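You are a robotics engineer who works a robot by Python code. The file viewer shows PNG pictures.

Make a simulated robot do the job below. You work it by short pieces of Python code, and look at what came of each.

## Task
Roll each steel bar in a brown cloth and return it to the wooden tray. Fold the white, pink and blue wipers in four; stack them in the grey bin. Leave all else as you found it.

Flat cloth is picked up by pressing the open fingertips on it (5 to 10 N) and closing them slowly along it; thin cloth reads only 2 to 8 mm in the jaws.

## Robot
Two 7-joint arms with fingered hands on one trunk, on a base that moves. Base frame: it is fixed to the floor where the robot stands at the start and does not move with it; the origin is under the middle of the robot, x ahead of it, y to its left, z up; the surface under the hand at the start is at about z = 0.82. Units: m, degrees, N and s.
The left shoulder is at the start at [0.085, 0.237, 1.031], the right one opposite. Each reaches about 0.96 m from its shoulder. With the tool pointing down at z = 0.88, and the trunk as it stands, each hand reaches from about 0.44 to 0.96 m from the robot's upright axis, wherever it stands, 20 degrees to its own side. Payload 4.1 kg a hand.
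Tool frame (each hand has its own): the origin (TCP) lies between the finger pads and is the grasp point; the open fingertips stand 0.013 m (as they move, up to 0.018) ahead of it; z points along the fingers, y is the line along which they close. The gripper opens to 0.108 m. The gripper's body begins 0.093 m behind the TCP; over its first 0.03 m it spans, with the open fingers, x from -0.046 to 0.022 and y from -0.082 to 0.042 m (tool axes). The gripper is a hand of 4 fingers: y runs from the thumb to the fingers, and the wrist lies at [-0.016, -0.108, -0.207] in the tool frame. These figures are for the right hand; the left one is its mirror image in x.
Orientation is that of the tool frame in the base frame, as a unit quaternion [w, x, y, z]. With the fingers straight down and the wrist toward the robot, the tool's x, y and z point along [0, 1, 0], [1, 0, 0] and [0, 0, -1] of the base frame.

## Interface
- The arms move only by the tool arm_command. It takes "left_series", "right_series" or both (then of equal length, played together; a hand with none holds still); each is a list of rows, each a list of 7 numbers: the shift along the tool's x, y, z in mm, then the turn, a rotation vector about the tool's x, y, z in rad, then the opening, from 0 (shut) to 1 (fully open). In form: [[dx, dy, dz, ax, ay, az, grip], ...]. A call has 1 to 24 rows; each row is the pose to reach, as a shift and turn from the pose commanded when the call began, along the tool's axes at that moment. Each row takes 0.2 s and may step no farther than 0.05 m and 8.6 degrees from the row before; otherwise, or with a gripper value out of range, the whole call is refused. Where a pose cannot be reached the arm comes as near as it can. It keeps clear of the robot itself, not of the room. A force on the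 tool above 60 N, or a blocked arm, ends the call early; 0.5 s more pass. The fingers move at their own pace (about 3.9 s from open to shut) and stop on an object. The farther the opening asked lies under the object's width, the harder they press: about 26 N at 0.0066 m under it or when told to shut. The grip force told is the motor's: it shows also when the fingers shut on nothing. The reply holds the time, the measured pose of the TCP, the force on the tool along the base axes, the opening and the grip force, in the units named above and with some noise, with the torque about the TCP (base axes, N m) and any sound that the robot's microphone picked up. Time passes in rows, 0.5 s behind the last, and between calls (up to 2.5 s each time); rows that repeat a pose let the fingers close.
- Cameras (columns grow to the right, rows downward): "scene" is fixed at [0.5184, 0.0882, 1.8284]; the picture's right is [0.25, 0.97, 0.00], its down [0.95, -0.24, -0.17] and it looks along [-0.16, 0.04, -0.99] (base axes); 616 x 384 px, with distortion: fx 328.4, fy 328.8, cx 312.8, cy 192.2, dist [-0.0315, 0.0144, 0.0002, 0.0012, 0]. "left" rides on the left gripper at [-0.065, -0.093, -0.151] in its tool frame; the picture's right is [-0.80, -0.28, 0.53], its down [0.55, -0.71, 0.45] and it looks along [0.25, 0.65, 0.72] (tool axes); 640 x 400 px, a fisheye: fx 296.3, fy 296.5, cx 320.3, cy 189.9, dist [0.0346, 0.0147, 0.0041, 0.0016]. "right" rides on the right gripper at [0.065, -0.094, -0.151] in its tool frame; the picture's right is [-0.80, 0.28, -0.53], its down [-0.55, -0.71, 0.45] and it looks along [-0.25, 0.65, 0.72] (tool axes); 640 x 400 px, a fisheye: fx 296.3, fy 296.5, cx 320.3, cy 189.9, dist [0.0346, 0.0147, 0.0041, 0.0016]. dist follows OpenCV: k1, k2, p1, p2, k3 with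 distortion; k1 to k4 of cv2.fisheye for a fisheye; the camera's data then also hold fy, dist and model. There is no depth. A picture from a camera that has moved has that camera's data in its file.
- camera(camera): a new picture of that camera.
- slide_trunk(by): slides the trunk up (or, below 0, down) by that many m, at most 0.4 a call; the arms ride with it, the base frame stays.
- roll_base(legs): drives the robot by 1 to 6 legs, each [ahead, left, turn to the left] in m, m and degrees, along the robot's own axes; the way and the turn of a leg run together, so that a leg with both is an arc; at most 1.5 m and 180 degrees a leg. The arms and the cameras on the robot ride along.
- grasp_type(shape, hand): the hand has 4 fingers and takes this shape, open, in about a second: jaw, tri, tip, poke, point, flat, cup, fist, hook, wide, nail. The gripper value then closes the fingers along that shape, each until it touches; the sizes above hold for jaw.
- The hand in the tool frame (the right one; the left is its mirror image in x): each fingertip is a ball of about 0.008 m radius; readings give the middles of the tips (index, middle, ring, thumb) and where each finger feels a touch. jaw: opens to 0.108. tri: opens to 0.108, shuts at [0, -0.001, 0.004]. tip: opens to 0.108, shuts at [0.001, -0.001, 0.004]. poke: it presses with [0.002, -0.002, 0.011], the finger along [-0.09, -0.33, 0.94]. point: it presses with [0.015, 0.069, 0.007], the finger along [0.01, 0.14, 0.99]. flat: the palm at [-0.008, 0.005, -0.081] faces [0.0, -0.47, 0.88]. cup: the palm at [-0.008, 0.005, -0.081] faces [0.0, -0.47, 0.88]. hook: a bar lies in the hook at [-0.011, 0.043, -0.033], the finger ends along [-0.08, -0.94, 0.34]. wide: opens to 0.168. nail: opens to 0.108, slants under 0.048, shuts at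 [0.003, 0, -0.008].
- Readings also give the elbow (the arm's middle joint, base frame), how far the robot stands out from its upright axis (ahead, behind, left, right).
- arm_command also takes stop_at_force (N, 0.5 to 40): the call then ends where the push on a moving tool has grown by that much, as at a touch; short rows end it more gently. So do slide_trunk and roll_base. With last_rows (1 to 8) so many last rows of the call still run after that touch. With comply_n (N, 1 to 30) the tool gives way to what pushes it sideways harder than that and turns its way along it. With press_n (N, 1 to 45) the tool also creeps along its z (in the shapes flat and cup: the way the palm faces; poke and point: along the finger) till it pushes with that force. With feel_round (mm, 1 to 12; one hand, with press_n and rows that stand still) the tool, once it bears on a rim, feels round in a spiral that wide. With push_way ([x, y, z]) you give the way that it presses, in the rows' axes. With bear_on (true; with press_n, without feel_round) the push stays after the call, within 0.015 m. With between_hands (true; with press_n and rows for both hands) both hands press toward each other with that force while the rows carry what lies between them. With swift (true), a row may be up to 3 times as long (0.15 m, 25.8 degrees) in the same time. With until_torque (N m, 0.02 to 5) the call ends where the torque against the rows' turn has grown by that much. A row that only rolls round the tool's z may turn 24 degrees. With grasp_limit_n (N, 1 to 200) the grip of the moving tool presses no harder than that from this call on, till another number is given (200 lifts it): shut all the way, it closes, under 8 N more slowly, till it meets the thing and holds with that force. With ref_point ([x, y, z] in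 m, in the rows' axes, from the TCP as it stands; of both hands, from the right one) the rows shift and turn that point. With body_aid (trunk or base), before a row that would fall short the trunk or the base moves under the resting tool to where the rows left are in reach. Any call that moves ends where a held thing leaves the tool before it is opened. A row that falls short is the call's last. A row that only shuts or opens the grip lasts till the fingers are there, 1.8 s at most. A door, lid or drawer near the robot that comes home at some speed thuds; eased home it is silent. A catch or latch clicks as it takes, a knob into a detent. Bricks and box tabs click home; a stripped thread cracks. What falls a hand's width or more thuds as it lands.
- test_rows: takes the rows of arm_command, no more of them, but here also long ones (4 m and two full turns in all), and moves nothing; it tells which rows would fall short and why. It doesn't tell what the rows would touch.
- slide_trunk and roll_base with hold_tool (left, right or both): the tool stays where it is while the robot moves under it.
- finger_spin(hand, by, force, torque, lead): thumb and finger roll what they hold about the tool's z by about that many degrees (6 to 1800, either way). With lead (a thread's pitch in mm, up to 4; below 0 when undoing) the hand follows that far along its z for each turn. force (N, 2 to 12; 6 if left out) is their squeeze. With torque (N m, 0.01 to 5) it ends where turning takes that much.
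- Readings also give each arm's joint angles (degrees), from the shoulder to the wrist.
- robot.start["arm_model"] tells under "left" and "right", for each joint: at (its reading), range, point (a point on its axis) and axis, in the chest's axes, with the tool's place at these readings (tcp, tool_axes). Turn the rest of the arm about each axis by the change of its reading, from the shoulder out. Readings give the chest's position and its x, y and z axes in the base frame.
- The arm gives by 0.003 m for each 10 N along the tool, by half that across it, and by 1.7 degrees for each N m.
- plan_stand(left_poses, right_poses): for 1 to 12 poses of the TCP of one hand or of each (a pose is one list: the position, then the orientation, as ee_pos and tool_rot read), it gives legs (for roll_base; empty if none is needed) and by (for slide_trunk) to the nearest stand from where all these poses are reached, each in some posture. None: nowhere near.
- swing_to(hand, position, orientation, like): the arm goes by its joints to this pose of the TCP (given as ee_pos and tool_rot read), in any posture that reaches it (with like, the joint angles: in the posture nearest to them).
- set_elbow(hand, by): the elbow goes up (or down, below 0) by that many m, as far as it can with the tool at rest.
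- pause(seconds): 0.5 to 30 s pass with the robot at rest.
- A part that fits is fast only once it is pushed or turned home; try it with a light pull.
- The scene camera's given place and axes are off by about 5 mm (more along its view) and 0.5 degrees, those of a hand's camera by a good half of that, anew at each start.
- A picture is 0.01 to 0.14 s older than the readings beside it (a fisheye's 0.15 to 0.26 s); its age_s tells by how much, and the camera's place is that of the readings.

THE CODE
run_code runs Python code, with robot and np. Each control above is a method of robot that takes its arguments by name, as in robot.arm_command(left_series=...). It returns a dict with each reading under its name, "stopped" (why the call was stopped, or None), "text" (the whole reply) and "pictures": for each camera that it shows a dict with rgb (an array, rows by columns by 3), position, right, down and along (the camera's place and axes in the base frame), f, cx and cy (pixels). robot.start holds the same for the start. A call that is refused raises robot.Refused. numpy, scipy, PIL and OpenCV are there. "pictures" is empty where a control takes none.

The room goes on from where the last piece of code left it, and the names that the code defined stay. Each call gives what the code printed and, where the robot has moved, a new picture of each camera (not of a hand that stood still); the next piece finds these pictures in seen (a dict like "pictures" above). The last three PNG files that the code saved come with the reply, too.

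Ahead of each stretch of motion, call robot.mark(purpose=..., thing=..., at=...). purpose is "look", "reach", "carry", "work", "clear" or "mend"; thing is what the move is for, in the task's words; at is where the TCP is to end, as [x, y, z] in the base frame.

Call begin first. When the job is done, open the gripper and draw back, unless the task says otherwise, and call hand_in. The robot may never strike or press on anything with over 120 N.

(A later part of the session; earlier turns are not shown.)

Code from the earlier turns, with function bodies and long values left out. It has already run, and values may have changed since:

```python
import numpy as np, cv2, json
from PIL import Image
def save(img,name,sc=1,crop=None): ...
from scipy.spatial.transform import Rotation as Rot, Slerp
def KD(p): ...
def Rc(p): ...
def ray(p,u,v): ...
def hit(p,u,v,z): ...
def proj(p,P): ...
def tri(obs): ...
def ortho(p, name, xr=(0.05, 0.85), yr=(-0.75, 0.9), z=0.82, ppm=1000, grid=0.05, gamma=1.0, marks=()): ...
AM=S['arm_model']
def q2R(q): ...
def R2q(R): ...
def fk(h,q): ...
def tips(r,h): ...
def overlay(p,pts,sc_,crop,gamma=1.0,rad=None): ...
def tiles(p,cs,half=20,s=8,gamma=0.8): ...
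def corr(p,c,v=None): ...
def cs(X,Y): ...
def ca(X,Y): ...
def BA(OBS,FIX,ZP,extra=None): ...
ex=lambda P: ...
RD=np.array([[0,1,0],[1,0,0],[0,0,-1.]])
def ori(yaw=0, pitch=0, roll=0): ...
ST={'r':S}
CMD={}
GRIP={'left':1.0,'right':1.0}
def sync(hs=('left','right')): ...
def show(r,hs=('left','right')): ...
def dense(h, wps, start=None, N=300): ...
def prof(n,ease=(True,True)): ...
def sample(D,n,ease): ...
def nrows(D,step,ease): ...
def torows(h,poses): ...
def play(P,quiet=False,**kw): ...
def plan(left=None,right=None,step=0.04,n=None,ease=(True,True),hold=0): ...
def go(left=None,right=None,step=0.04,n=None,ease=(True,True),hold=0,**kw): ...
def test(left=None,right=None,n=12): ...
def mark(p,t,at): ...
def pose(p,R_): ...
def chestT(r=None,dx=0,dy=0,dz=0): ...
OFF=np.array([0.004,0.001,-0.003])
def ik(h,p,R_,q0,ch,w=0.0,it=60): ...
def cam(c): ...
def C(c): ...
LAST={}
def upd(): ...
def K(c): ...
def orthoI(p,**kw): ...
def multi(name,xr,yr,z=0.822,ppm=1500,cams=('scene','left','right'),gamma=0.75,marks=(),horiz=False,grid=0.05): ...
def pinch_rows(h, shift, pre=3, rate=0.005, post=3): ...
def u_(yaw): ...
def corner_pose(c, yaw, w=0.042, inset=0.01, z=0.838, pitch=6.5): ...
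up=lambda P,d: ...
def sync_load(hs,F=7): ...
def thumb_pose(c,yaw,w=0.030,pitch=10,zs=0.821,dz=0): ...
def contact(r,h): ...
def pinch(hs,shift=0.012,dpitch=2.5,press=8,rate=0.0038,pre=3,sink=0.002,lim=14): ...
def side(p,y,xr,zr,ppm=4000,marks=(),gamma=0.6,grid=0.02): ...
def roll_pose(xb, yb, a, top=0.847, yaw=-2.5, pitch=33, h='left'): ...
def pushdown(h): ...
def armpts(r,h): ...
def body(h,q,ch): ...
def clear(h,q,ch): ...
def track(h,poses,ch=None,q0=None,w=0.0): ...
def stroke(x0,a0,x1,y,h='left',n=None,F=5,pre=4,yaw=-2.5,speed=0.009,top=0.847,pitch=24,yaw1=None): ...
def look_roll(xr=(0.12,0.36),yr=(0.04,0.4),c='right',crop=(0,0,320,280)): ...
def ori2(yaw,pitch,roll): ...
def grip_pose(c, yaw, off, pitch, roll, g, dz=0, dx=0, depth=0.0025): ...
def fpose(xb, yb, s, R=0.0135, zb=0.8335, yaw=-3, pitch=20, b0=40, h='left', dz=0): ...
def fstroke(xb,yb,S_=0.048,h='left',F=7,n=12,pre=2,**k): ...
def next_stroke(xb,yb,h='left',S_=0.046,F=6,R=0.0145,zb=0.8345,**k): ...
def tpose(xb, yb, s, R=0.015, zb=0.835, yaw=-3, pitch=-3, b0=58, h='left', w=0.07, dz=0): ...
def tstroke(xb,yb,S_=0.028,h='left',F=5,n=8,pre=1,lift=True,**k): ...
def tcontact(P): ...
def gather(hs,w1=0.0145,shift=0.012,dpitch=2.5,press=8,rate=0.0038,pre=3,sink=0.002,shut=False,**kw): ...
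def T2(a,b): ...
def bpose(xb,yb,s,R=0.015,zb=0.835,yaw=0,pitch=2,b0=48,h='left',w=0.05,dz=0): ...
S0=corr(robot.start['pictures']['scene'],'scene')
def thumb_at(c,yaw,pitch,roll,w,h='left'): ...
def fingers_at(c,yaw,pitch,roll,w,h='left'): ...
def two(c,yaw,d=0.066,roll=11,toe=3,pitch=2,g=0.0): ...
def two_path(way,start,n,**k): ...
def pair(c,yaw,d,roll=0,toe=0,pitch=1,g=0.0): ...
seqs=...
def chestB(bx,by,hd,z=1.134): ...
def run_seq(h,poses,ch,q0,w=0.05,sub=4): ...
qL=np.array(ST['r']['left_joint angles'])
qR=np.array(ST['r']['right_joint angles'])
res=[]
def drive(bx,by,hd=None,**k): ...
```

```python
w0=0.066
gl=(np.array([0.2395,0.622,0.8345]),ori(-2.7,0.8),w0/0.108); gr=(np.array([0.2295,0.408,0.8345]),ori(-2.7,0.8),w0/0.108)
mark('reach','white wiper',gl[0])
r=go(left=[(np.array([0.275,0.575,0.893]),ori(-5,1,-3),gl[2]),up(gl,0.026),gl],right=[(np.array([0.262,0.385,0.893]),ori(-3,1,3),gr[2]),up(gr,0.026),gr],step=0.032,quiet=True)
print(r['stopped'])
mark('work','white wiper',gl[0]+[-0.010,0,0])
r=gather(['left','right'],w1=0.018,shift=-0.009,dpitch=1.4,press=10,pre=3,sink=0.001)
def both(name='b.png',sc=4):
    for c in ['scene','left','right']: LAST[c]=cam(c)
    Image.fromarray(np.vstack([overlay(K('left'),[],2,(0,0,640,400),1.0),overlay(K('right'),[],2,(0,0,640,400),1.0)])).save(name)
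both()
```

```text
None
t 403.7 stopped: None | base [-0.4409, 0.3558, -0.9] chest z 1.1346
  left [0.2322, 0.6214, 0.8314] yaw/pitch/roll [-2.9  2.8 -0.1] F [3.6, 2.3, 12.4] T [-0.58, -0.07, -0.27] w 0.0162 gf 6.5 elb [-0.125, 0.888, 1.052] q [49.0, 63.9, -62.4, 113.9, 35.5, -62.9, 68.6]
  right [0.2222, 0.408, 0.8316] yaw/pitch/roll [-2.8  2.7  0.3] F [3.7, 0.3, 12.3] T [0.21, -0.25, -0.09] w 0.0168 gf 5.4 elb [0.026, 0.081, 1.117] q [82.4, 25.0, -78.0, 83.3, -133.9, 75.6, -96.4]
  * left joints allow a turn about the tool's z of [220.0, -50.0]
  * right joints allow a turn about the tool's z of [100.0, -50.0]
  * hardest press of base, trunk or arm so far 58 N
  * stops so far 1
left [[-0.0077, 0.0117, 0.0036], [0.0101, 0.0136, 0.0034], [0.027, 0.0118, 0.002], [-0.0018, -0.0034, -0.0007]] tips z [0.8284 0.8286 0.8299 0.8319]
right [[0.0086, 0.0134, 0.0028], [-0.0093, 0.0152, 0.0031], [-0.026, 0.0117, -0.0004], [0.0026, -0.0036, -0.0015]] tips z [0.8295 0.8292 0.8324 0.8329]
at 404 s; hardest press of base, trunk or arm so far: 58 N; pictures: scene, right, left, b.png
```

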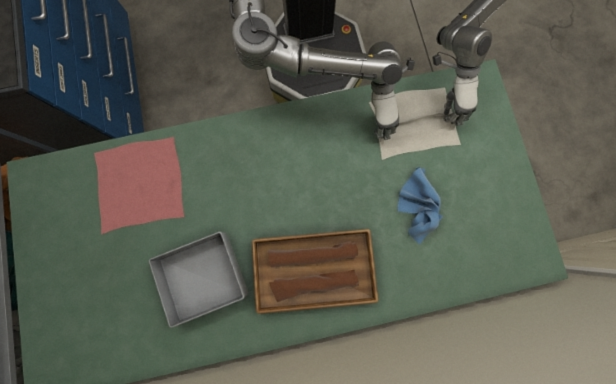

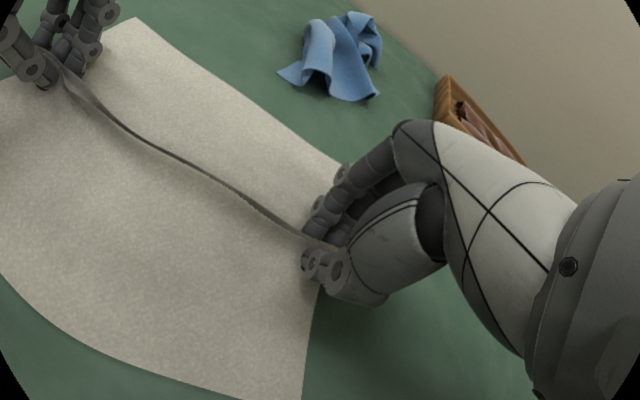

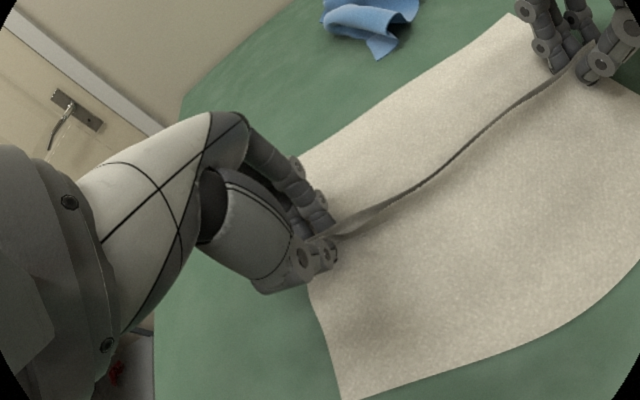

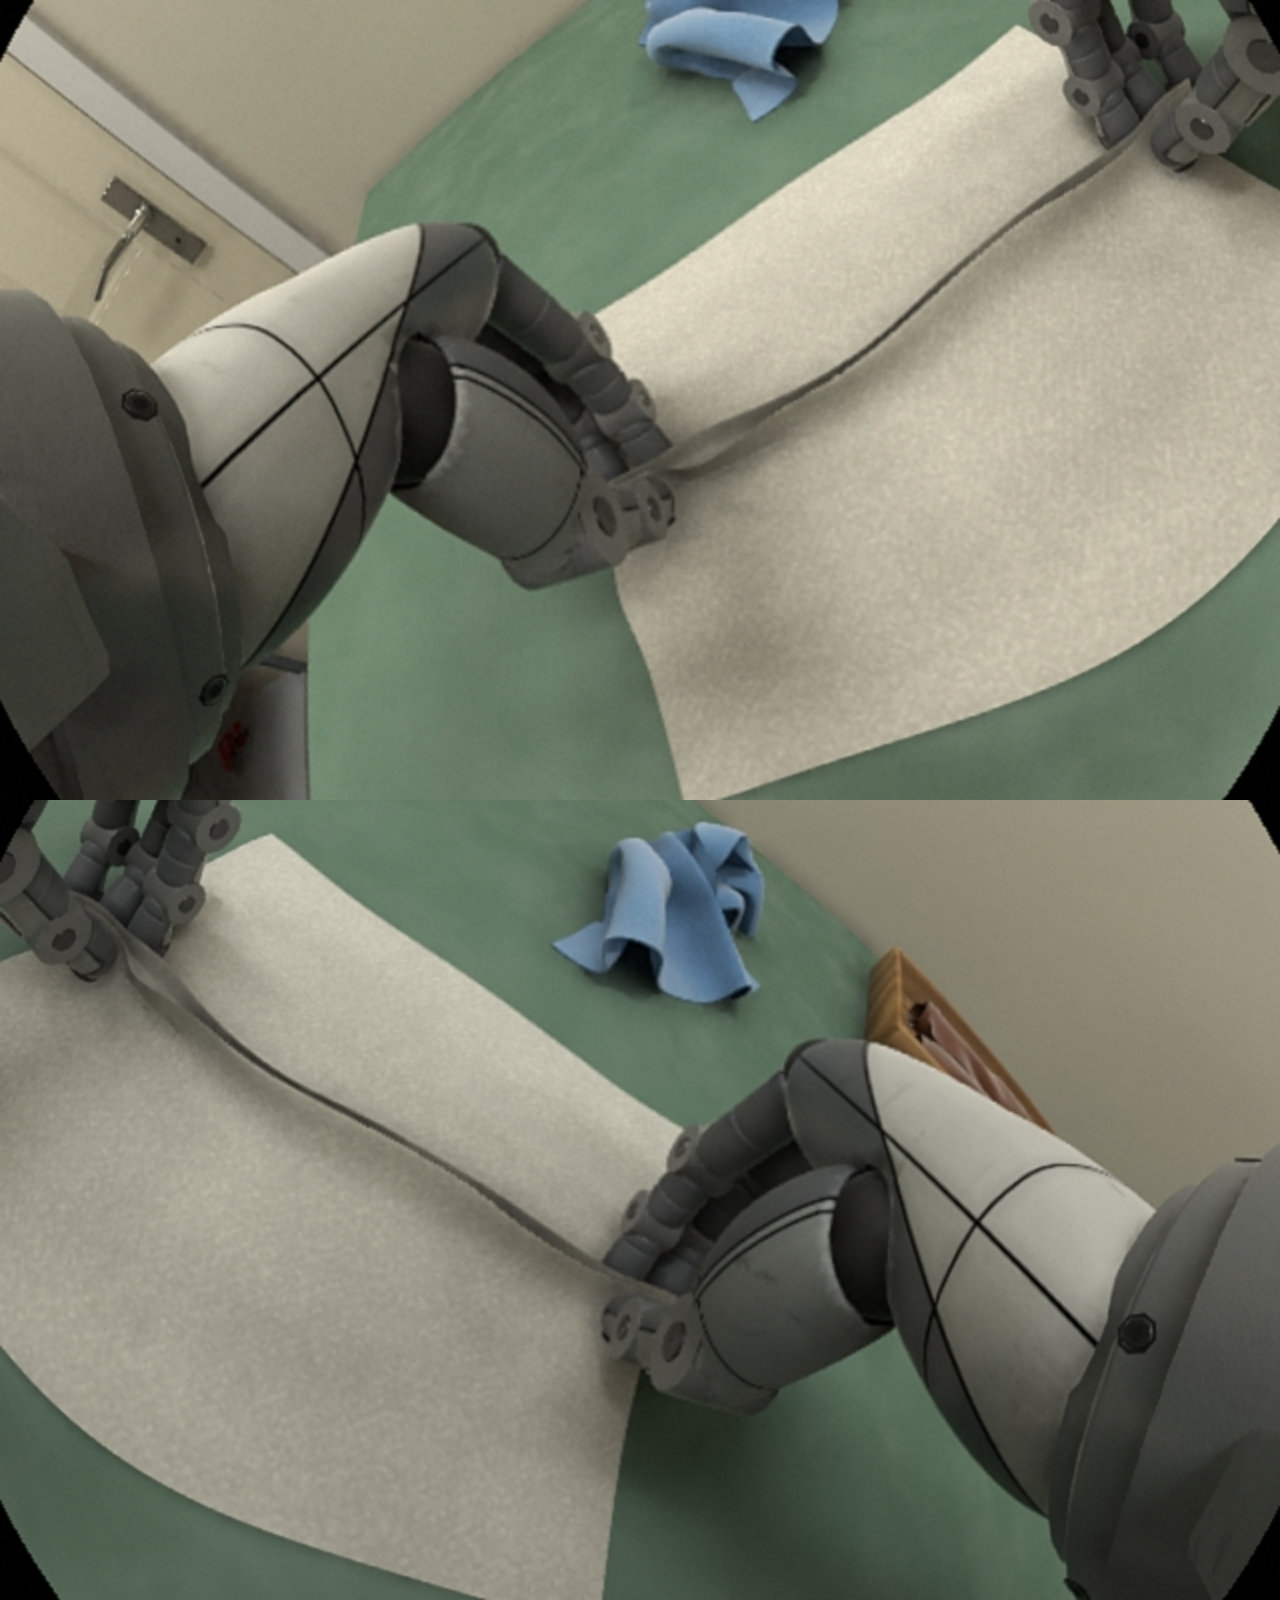

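```python
r=gather(['left','right'],w1=0.018,shift=0.0,dpitch=1.0,press=7,pre=0,sink=0.0,shut=True,grasp_limit_n=14)
both()
multi('c.png',(0.06,0.40),(0.34,0.68),z=0.822,ppm=1900,gamma=1.0,horiz=True,grid=0.02)
```

```text
t 405.6 stopped: None | base [-0.441, 0.3558, -0.9] chest z 1.1344
  left [0.2306, 0.6218, 0.8322] yaw/pitch/roll [-2.8  3.5  0.2] F [2.9, 2.8, 7.4] T [-0.44, 0.11, -0.21] w 0.0082 gf 14.3 elb [-0.128, 0.889, 1.051] q [48.5, 64.1, -62.3, 114.7, 34.1, -63.1, 69.2]
  right [0.2208, 0.4082, 0.8321] yaw/pitch/roll [-2.8  3.4 -0.1] F [-0.4, -0.3, 7.5] T [0.34, -0.05, 0.12] w 0.0108 gf 14.3 elb [0.026, 0.082, 1.118] q [82.7, 25.0, -78.4, 84.2, -134.7, 76.3, -95.4]
  * left_mean force [3.12, 2.34, 7.1]
  * right_mean force [-0.37, 0.02, 7.5]
  * left joints allow a turn about the tool's z of [220.0, -50.0]
  * right joints allow a turn about the tool's z of [100.0, -50.0]
  * hardest press of base, trunk or arm so far 58 N
  * stops so far 1
left [[-0.0089, 0.0101, 0.0043], [0.0102, 0.0119, 0.004], [0.0265, 0.0068, -0.0005], [-0.0025, -0.0066, 0.0012]] tips z [0.8285 0.829  0.8332 0.8306]
right [[0.0089, 0.011, 0.0021], [-0.0093, 0.0138, 0.0032], [-0.026, 0.009, -0.0002], [0.0018, -0.005, 0.0012]] tips z [0.8306 0.8297 0.8329 0.8306]
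at 406 s; hardest press of base, trunk or arm so far: 58 N; pictures: scene, right, left, b.png, c.png
```

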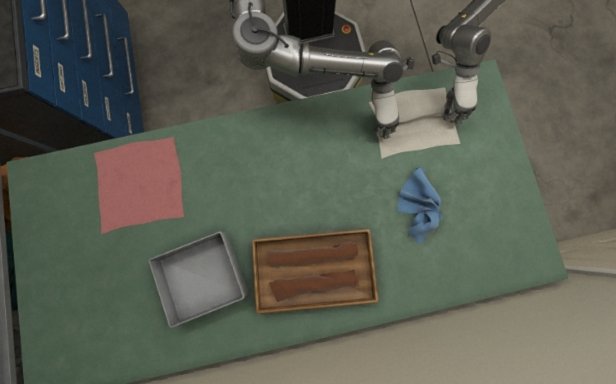

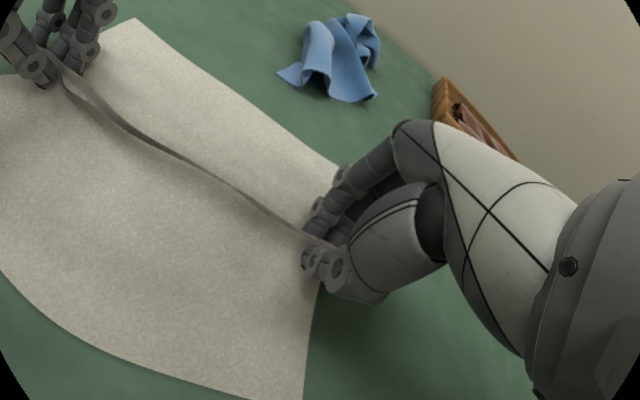

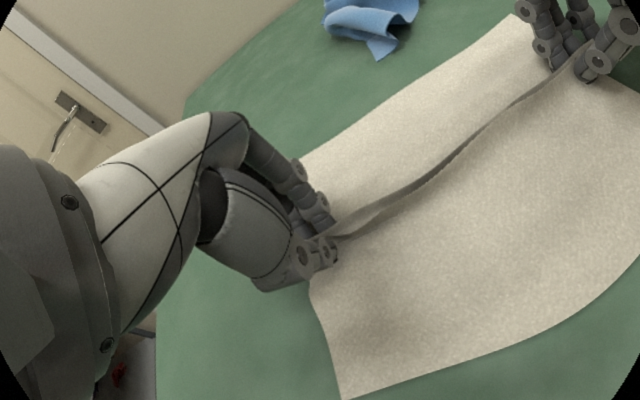

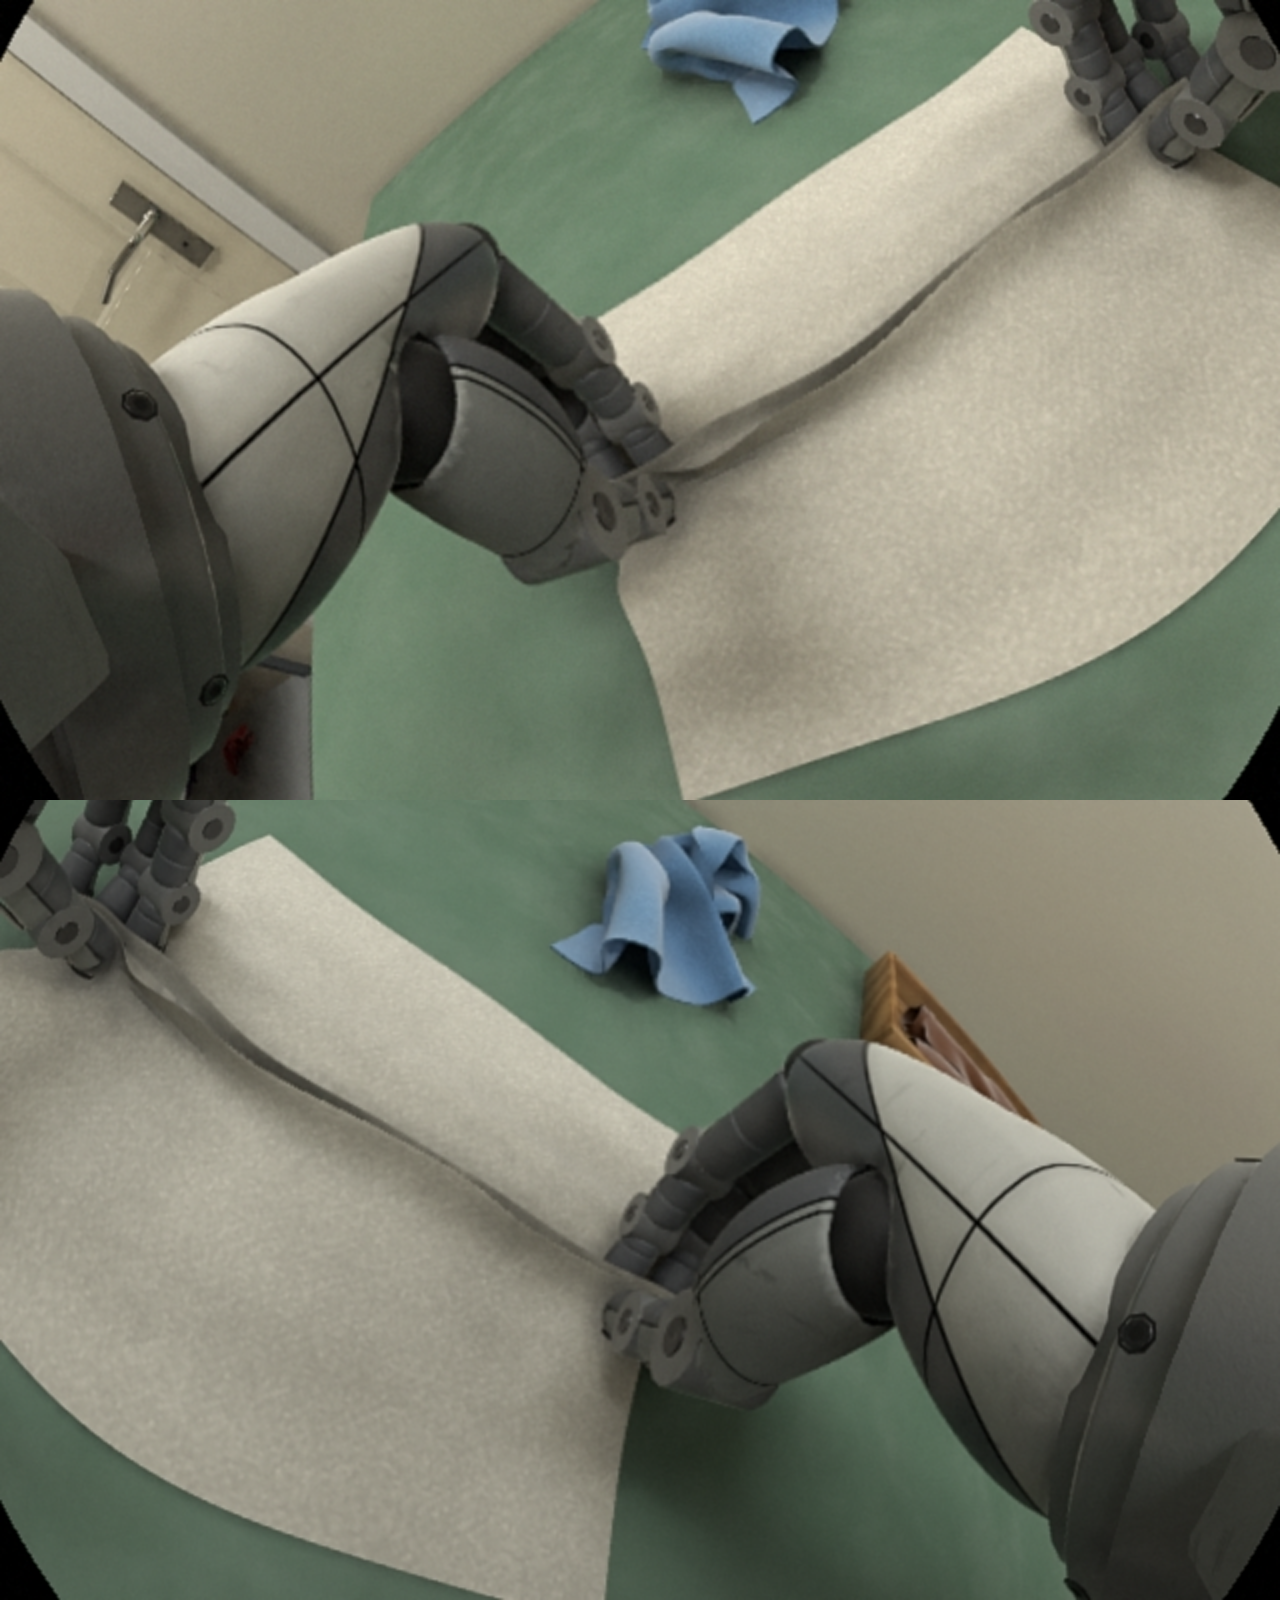

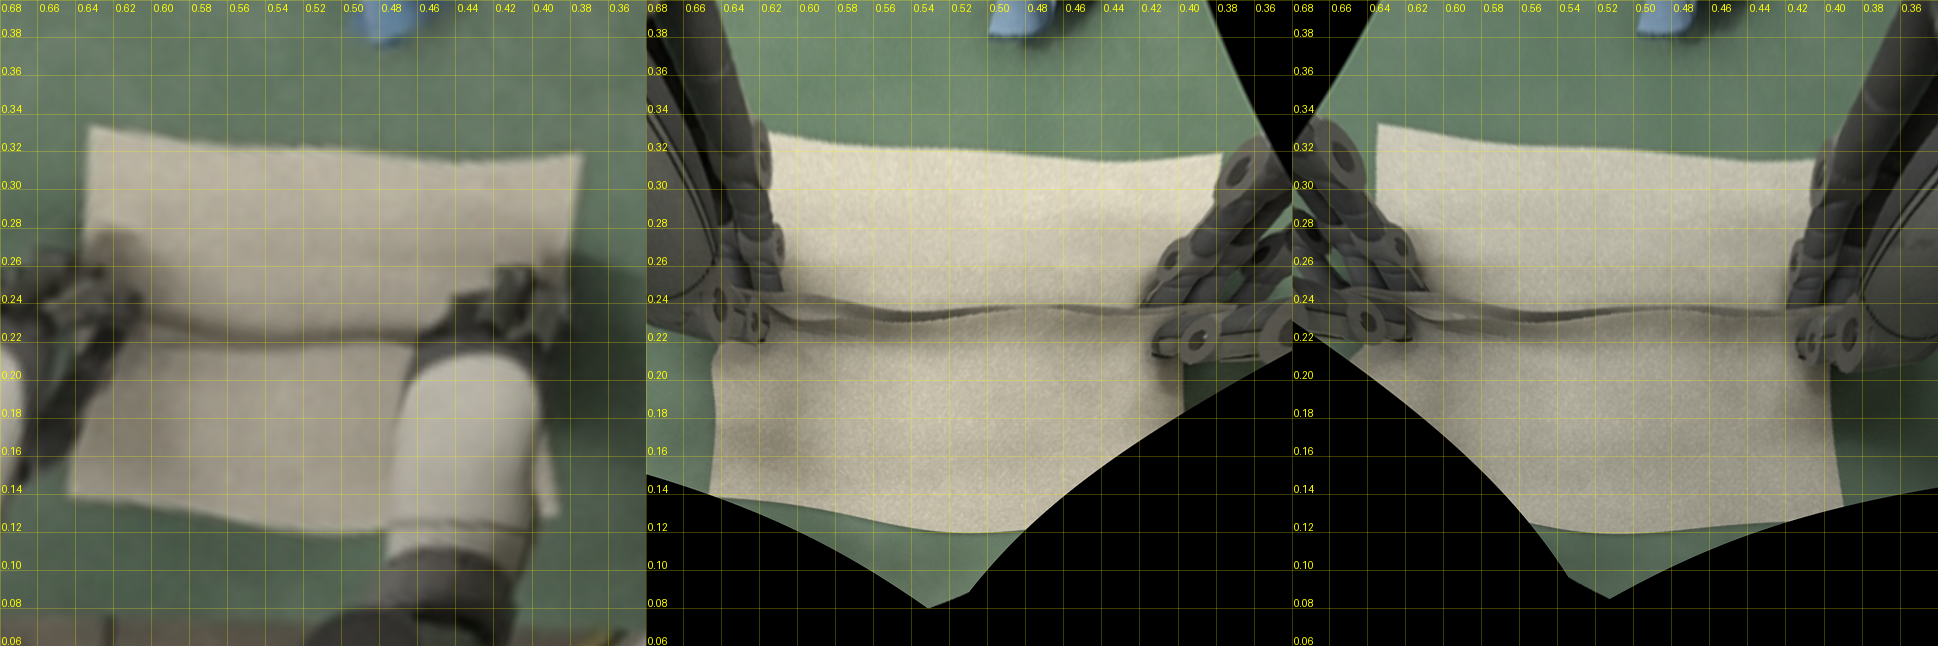

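```python
from scipy.interpolate import PchipInterpolator as PI
def kf_path(keys,step=0.03,rot=7.0,ease=(True,True),n=None):
    # keys: rows of [x,y,z,yaw,d,roll,toe,pitch,g]
    Kk=np.array(keys,float)
    def cost(a,b):
        A=pair(a[:3],*a[3:]);B=pair(b[:3],*b[3:])
        return max(max(np.linalg.norm(A[i][0]-B[i][0])/step,np.degrees(Rot.from_matrix(A[i][1].T@B[i][1]).magnitude())/rot,abs(A[i][2]-B[i][2])/0.06) for i in(0,1))+1e-6
    d=np.r_[0,np.cumsum([cost(a,b) for a,b in zip(Kk[:-1],Kk[1:])])]
    f=PI(d,Kk); ss=np.linspace(0,d[-1],200); V=f(ss); dd=np.r_[0,np.cumsum([cost(a,b) for a,b in zip(V[:-1],V[1:])])]
    n=n or int(np.ceil(dd[-1]+0.7*ease[0]+0.9*ease[1]))
    V=f(np.interp(prof(n,ease)*dd[-1],dd,ss)); T=[pair(v[:3],*v[3:]) for v in V]
    return {'left':[t[0] for t in T],'right':[t[1] for t in T]}
def key_now(g=None):
    (pl,Rl),(pr,Rr_)=CMD['left'],CMD['right']; v=pl-pr; yaw=np.degrees(np.arctan2(-v[0],v[1]))
    el=Rot.from_matrix(Rl@RD.T).as_euler('ZXY',degrees=True); er=Rot.from_matrix(Rr_@RD.T).as_euler('ZXY',degrees=True)
    return [*((pl+pr)/2),yaw,np.linalg.norm(v[:2])/2,(er[1]-el[1])/2,(er[0]-el[0])/2,-(el[2]+er[2])/2,GRIP['left'] if g is None else g]
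def check(P,every=3,ch=None):
    ch=ch or chestT()
    for h in P:
        o=run_seq(h,P[h][every-1::every]+[P[h][-1]],ch,ST['r'][h+'_joint angles'],w=0.02,sub=2)
        print(h,'err %.4f'%max(x[0] for x in o),'margin',[(round(x[1]),x[2]) for x in o],'clear',min(x[3] for x in o),o[-1][4].round())
k0=key_now(0); print(np.round(k0,4))
d0=0.1073
keys=[k0,[0.226,0.513,0.885,-3,d0,0,0,2,0],[0.224,0.500,0.94,-14,d0,0,0,0,0],[0.219,0.465,0.962,-45,d0,0,0,0,0],[0.215,0.425,0.955,-75,d0,0,0,0,0],[0.221,0.390,0.930,-80,d0,0,0,-5,0],[0.231,0.335,0.885,-80,d0,0,0,-16,0],[0.239,0.288,0.850,-80,d0,0,0,-26,0]]
P=kf_path(keys,step=0.026); print(len(P['left'])); check(P)
print(robot.test_rows(**{h+'_series':torows(h,P[h][1::2][:24]) for h in P})['text'])
```

```text
[ 0.2257  0.515   0.8304 -2.6269  0.1069 -0.1225 -0.0037  3.4445  0.    ]
22
left err 0.0284 margin [(27, 3), (30, 3), (38, 3), (47, 7), (45, 5), (32, 3), (5, 3), (5, 3)] clear 0.158 [ 88.   2. -70.  25.  90. -77. -41.]
right err 0.0000 margin [(35, 5), (28, 5), (20, 5), (16, 5), (16, 5), (23, 5), (34, 5), (40, 5)] clear 0.166 [  95.   43. -101.   92.  -85.   75.  -36.]
left hand would fall short: row 10, 11 (row 10: the arm is stretched; short by 0.015 m and 2.0 degrees; no clear posture reaches the last pose from here; it does with the base 0.1 m ahead and 0.0 to the left; it does with the tool turned by [5.0, -27.0, -13.0] degrees about the base axes; with body_aid the robot looks for a place from which the rows are in reach)
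left fingertips at the last pose, as now bent (base frame): [[0.338, 0.298, 0.839], [0.357, 0.3, 0.838], [0.374, 0.306, 0.844], [0.343, 0.312, 0.849]]
right fingertips at the last pose, as now bent (base frame): [[0.145, 0.262, 0.84], [0.127, 0.257, 0.839], [0.109, 0.256, 0.844], [0.135, 0.274, 0.849]]
at 406 s; hardest press of base, trunk or arm so far: 58 N; pictures: scene
```

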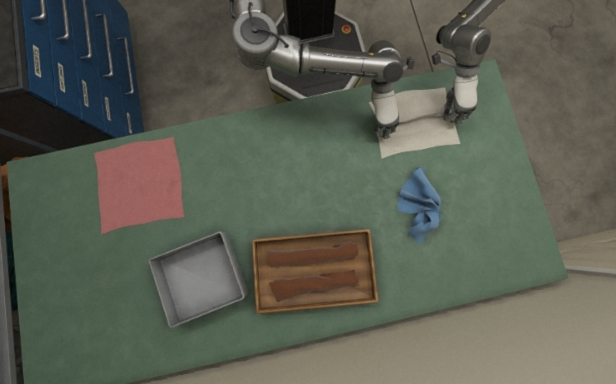

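```python
keys=[k0,[0.226,0.515,0.885,-3,d0,0,0,2,0],[0.222,0.515,0.94,-14,d0,0,0,0,0],[0.212,0.505,0.962,-45,d0,0,0,0,0],[0.204,0.487,0.955,-75,d0,0,0,0,0],[0.207,0.455,0.930,-80,d0,0,0,-5,0],[0.217,0.400,0.885,-80,d0,0,0,-14,0],[0.225,0.353,0.850,-80,d0,0,0,-22,0]]
P=kf_path(keys,step=0.026); print(len(P['left'])); check(P)
t=robot.test_rows(**{h+'_series':torows(h,P[h][1::2][:24]+[P[h][-1]]) for h in P})['text']; print(t)
if 'every row is in reach' in t:
    mark('work','white wiper',P['left'][-1][0])
    r=play(P); both()
    multi('c.png',(0.05,0.40),(0.26,0.56),z=0.824,ppm=2000,gamma=1.0,horiz=True,grid=0.02)
```

```text
22
left err 0.0000 margin [(27, 3), (29, 3), (38, 3), (47, 7), (44, 5), (42, 5), (26, 3), (21, 3)] clear 0.158 [ 84.  15. -68.  41.  91. -76. -39.]
right err 0.0000 margin [(35, 5), (28, 5), (19, 5), (15, 5), (14, 5), (21, 5), (32, 5), (37, 5)] clear 0.165 [  99.   33. -102.   88.  -83.   77.  -29.]
every row is in reach
left fingertips at the last pose, as now bent (base frame): [[0.324, 0.363, 0.839], [0.343, 0.364, 0.839], [0.359, 0.37, 0.844], [0.329, 0.377, 0.848]]
right fingertips at the last pose, as now bent (base frame): [[0.13, 0.326, 0.841], [0.113, 0.321, 0.84], [0.095, 0.321, 0.844], [0.121, 0.339, 0.849]]
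t 411.3 stopped: None | base [-0.441, 0.3558, -0.9] chest z 1.1339
  left [0.332, 0.3714, 0.8464] yaw/pitch/roll [-80.  -21.7  -0.3] F [1.0, 2.4, 0.0] T [-0.52, 0.36, 0.0] w 0.0061 gf 14.2 elb [0.032, 0.551, 1.108] q [83.1, 15.1, -67.3, 42.1, 90.5, -76.3, -38.6]
  right [0.1196, 0.3326, 0.8487] yaw/pitch/roll [-79.8 -21.9  -0.1] F [-0.4, 0.4, -0.6] T [-0.09, -0.05, -0.18] w 0.0098 gf 13.8 elb [0.02, 0.051, 1.202] q [94.1, 33.2, -95.1, 88.5, -88.3, 83.0, -28.3]
  * left joints allow a turn about the tool's z of [0.0, -20.0]
  * right joints allow a turn about the tool's z of [50.0, -240.0]
  * hardest press of base, trunk or arm so far 58 N
  * stops so far 1
at 411 s; hardest press of base, trunk or arm so far: 58 N; pictures: scene, right, left, b.png, c.png
```

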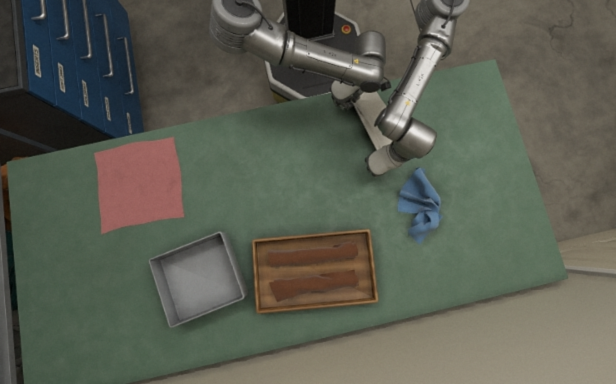

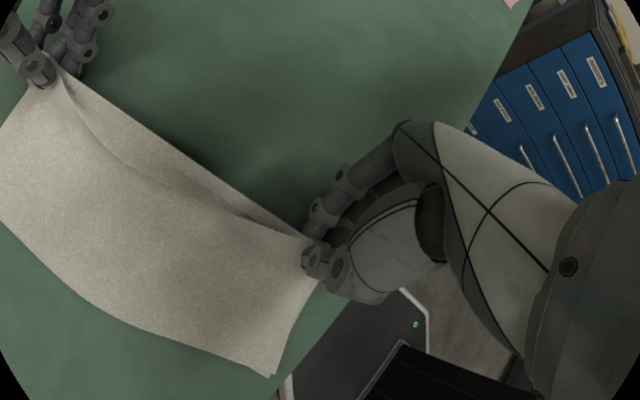

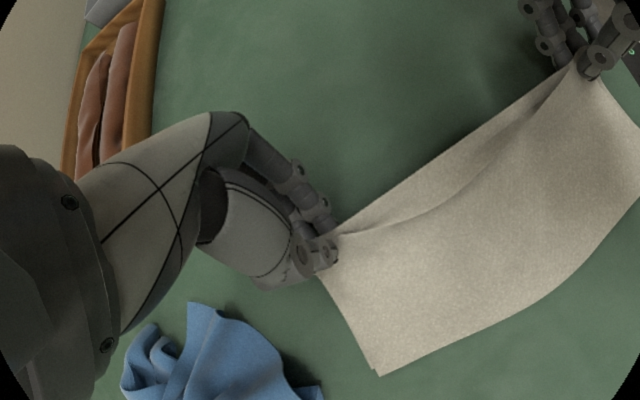

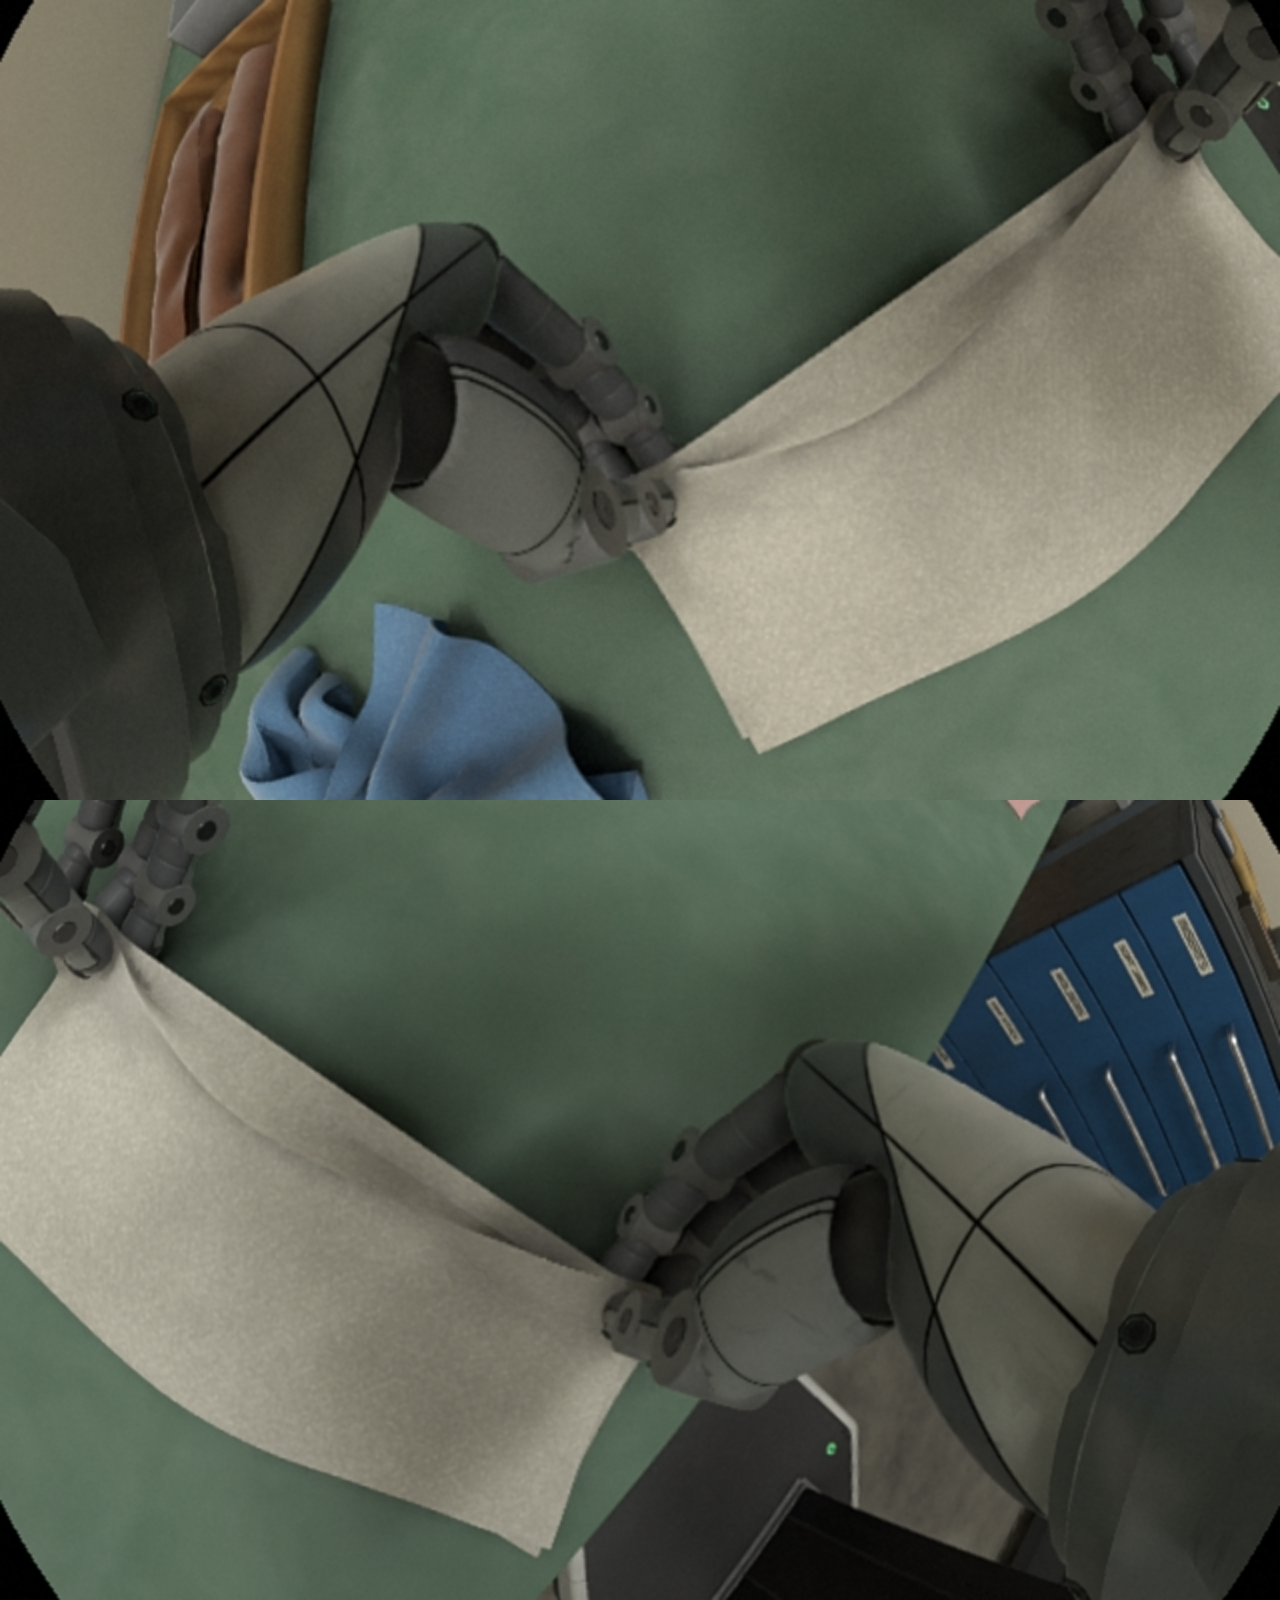

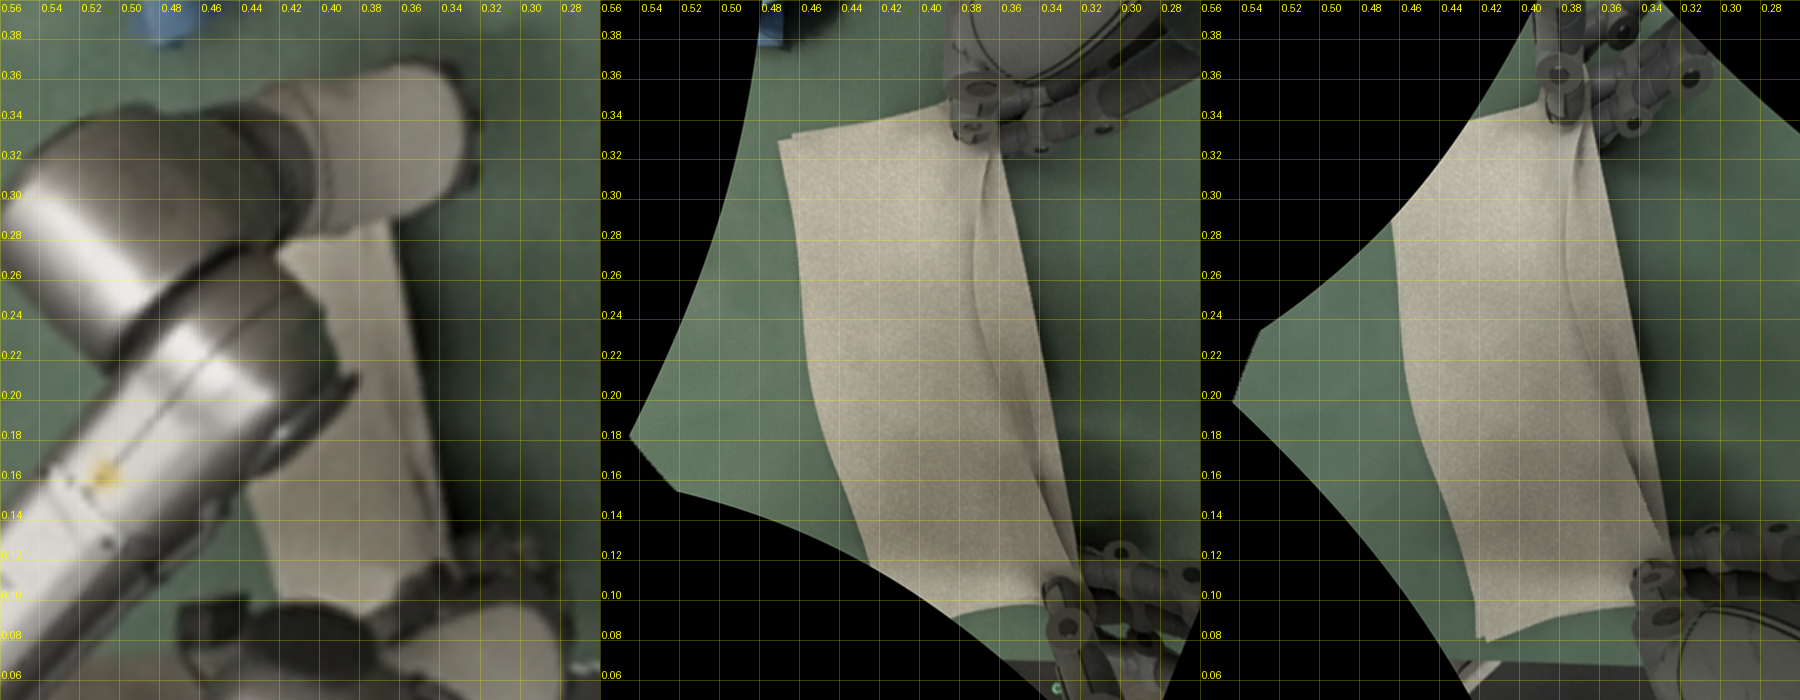

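```python
u=u_(-80); k0=key_now(0.13); c0=np.array([0.225,0.353,0.850]); k0[:3]=c0; k0[3]=-80;k0[4]=d0
keys=[k0,[*(c0+u*0.012+[0,0,-0.002]),-80,d0,0,0,-19,0.27],[*(c0+u*0.026+[0,0,0.002]),-80,d0,0,0,-12,0.34],[*(c0+u*0.026+[0,0,0.028]),-76,d0-0.002,0,0,-6,0.42],
      [0.222,0.360,0.895,-35,0.085,4,3,0,0.52],[0.216,0.398,0.875,10,0.052,9,10,1,0.61]]
P=kf_path(keys,step=0.03,rot=7.5,ease=(False,True)); print(len(P['left'])); check(P)
t=robot.test_rows(**{h+'_series':torows(h,P[h][:24]) for h in P})['text']; print(t)
if 'every row is in reach' in t:
    mark('clear','white wiper',P['left'][6][0]); play({h:P[h][:7] for h in P},quiet=True)
    mark('reach','white wiper',P['left'][-1][0]); r=play({h:P[h][7:] for h in P}); both()
    multi('c.png',(0.05,0.40),(0.26,0.56),z=0.824,ppm=2000,gamma=1.0,horiz=True,grid=0.02)
```

```text
19
left err 0.0000 margin [(24, 3), (40, 3), (46, 7), (39, 3), (30, 3), (25, 3), (24, 3)] clear 0.167 [ 58.  49. -64. 120.  36. -78.  86.]
right err 0.0000 margin [(30, 5), (25, 5), (29, 5), (39, 2), (42, 7), (26, 7), (25, 7)] clear 0.178 [  95.   43.  -99.   89. -106.   37. -118.]
every row is in reach
left fingertips at the last pose, as now bent (base frame): [[0.217, 0.44, 0.87], [0.219, 0.457, 0.867], [0.213, 0.476, 0.868], [0.201, 0.448, 0.87]]
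right fingertips at the last pose, as now bent (base frame): [[0.232, 0.359, 0.871], [0.239, 0.342, 0.868], [0.242, 0.324, 0.869], [0.22, 0.347, 0.872]]
t 416.9 stopped: None | base [-0.441, 0.3558, -0.9] chest z 1.1334
  left [0.2079, 0.4496, 0.8727] yaw/pitch/roll [ 0.3  0.9 -9. ] F [0.5, 2.7, 0.3] T [-0.36, 0.05, -0.21] w 0.0658 gf 0.0 elb [-0.051, 0.804, 1.034] q [58.0, 48.7, -64.1, 119.0, 36.0, -78.3, 85.8]
  right [0.2263, 0.3464, 0.8734] yaw/pitch/roll [20.2  1.   9.1] F [-0.6, 0.5, -1.1] T [-0.04, -0.24, -0.17] w 0.0644 gf 0.0 elb [0.002, -0.0, 1.233] q [97.1, 42.2, -102.2, 87.9, -105.0, 34.0, -118.0]
  * left joints allow a turn about the tool's z of [240.0, -50.0]
  * right joints allow a turn about the tool's z of [150.0, -10.0]
  * hardest press of base, trunk or arm so far 58 N
  * stops so far 1
at 417 s; hardest press of base, trunk or arm so far: 58 N; pictures: scene, right, left, b.png, c.png
```

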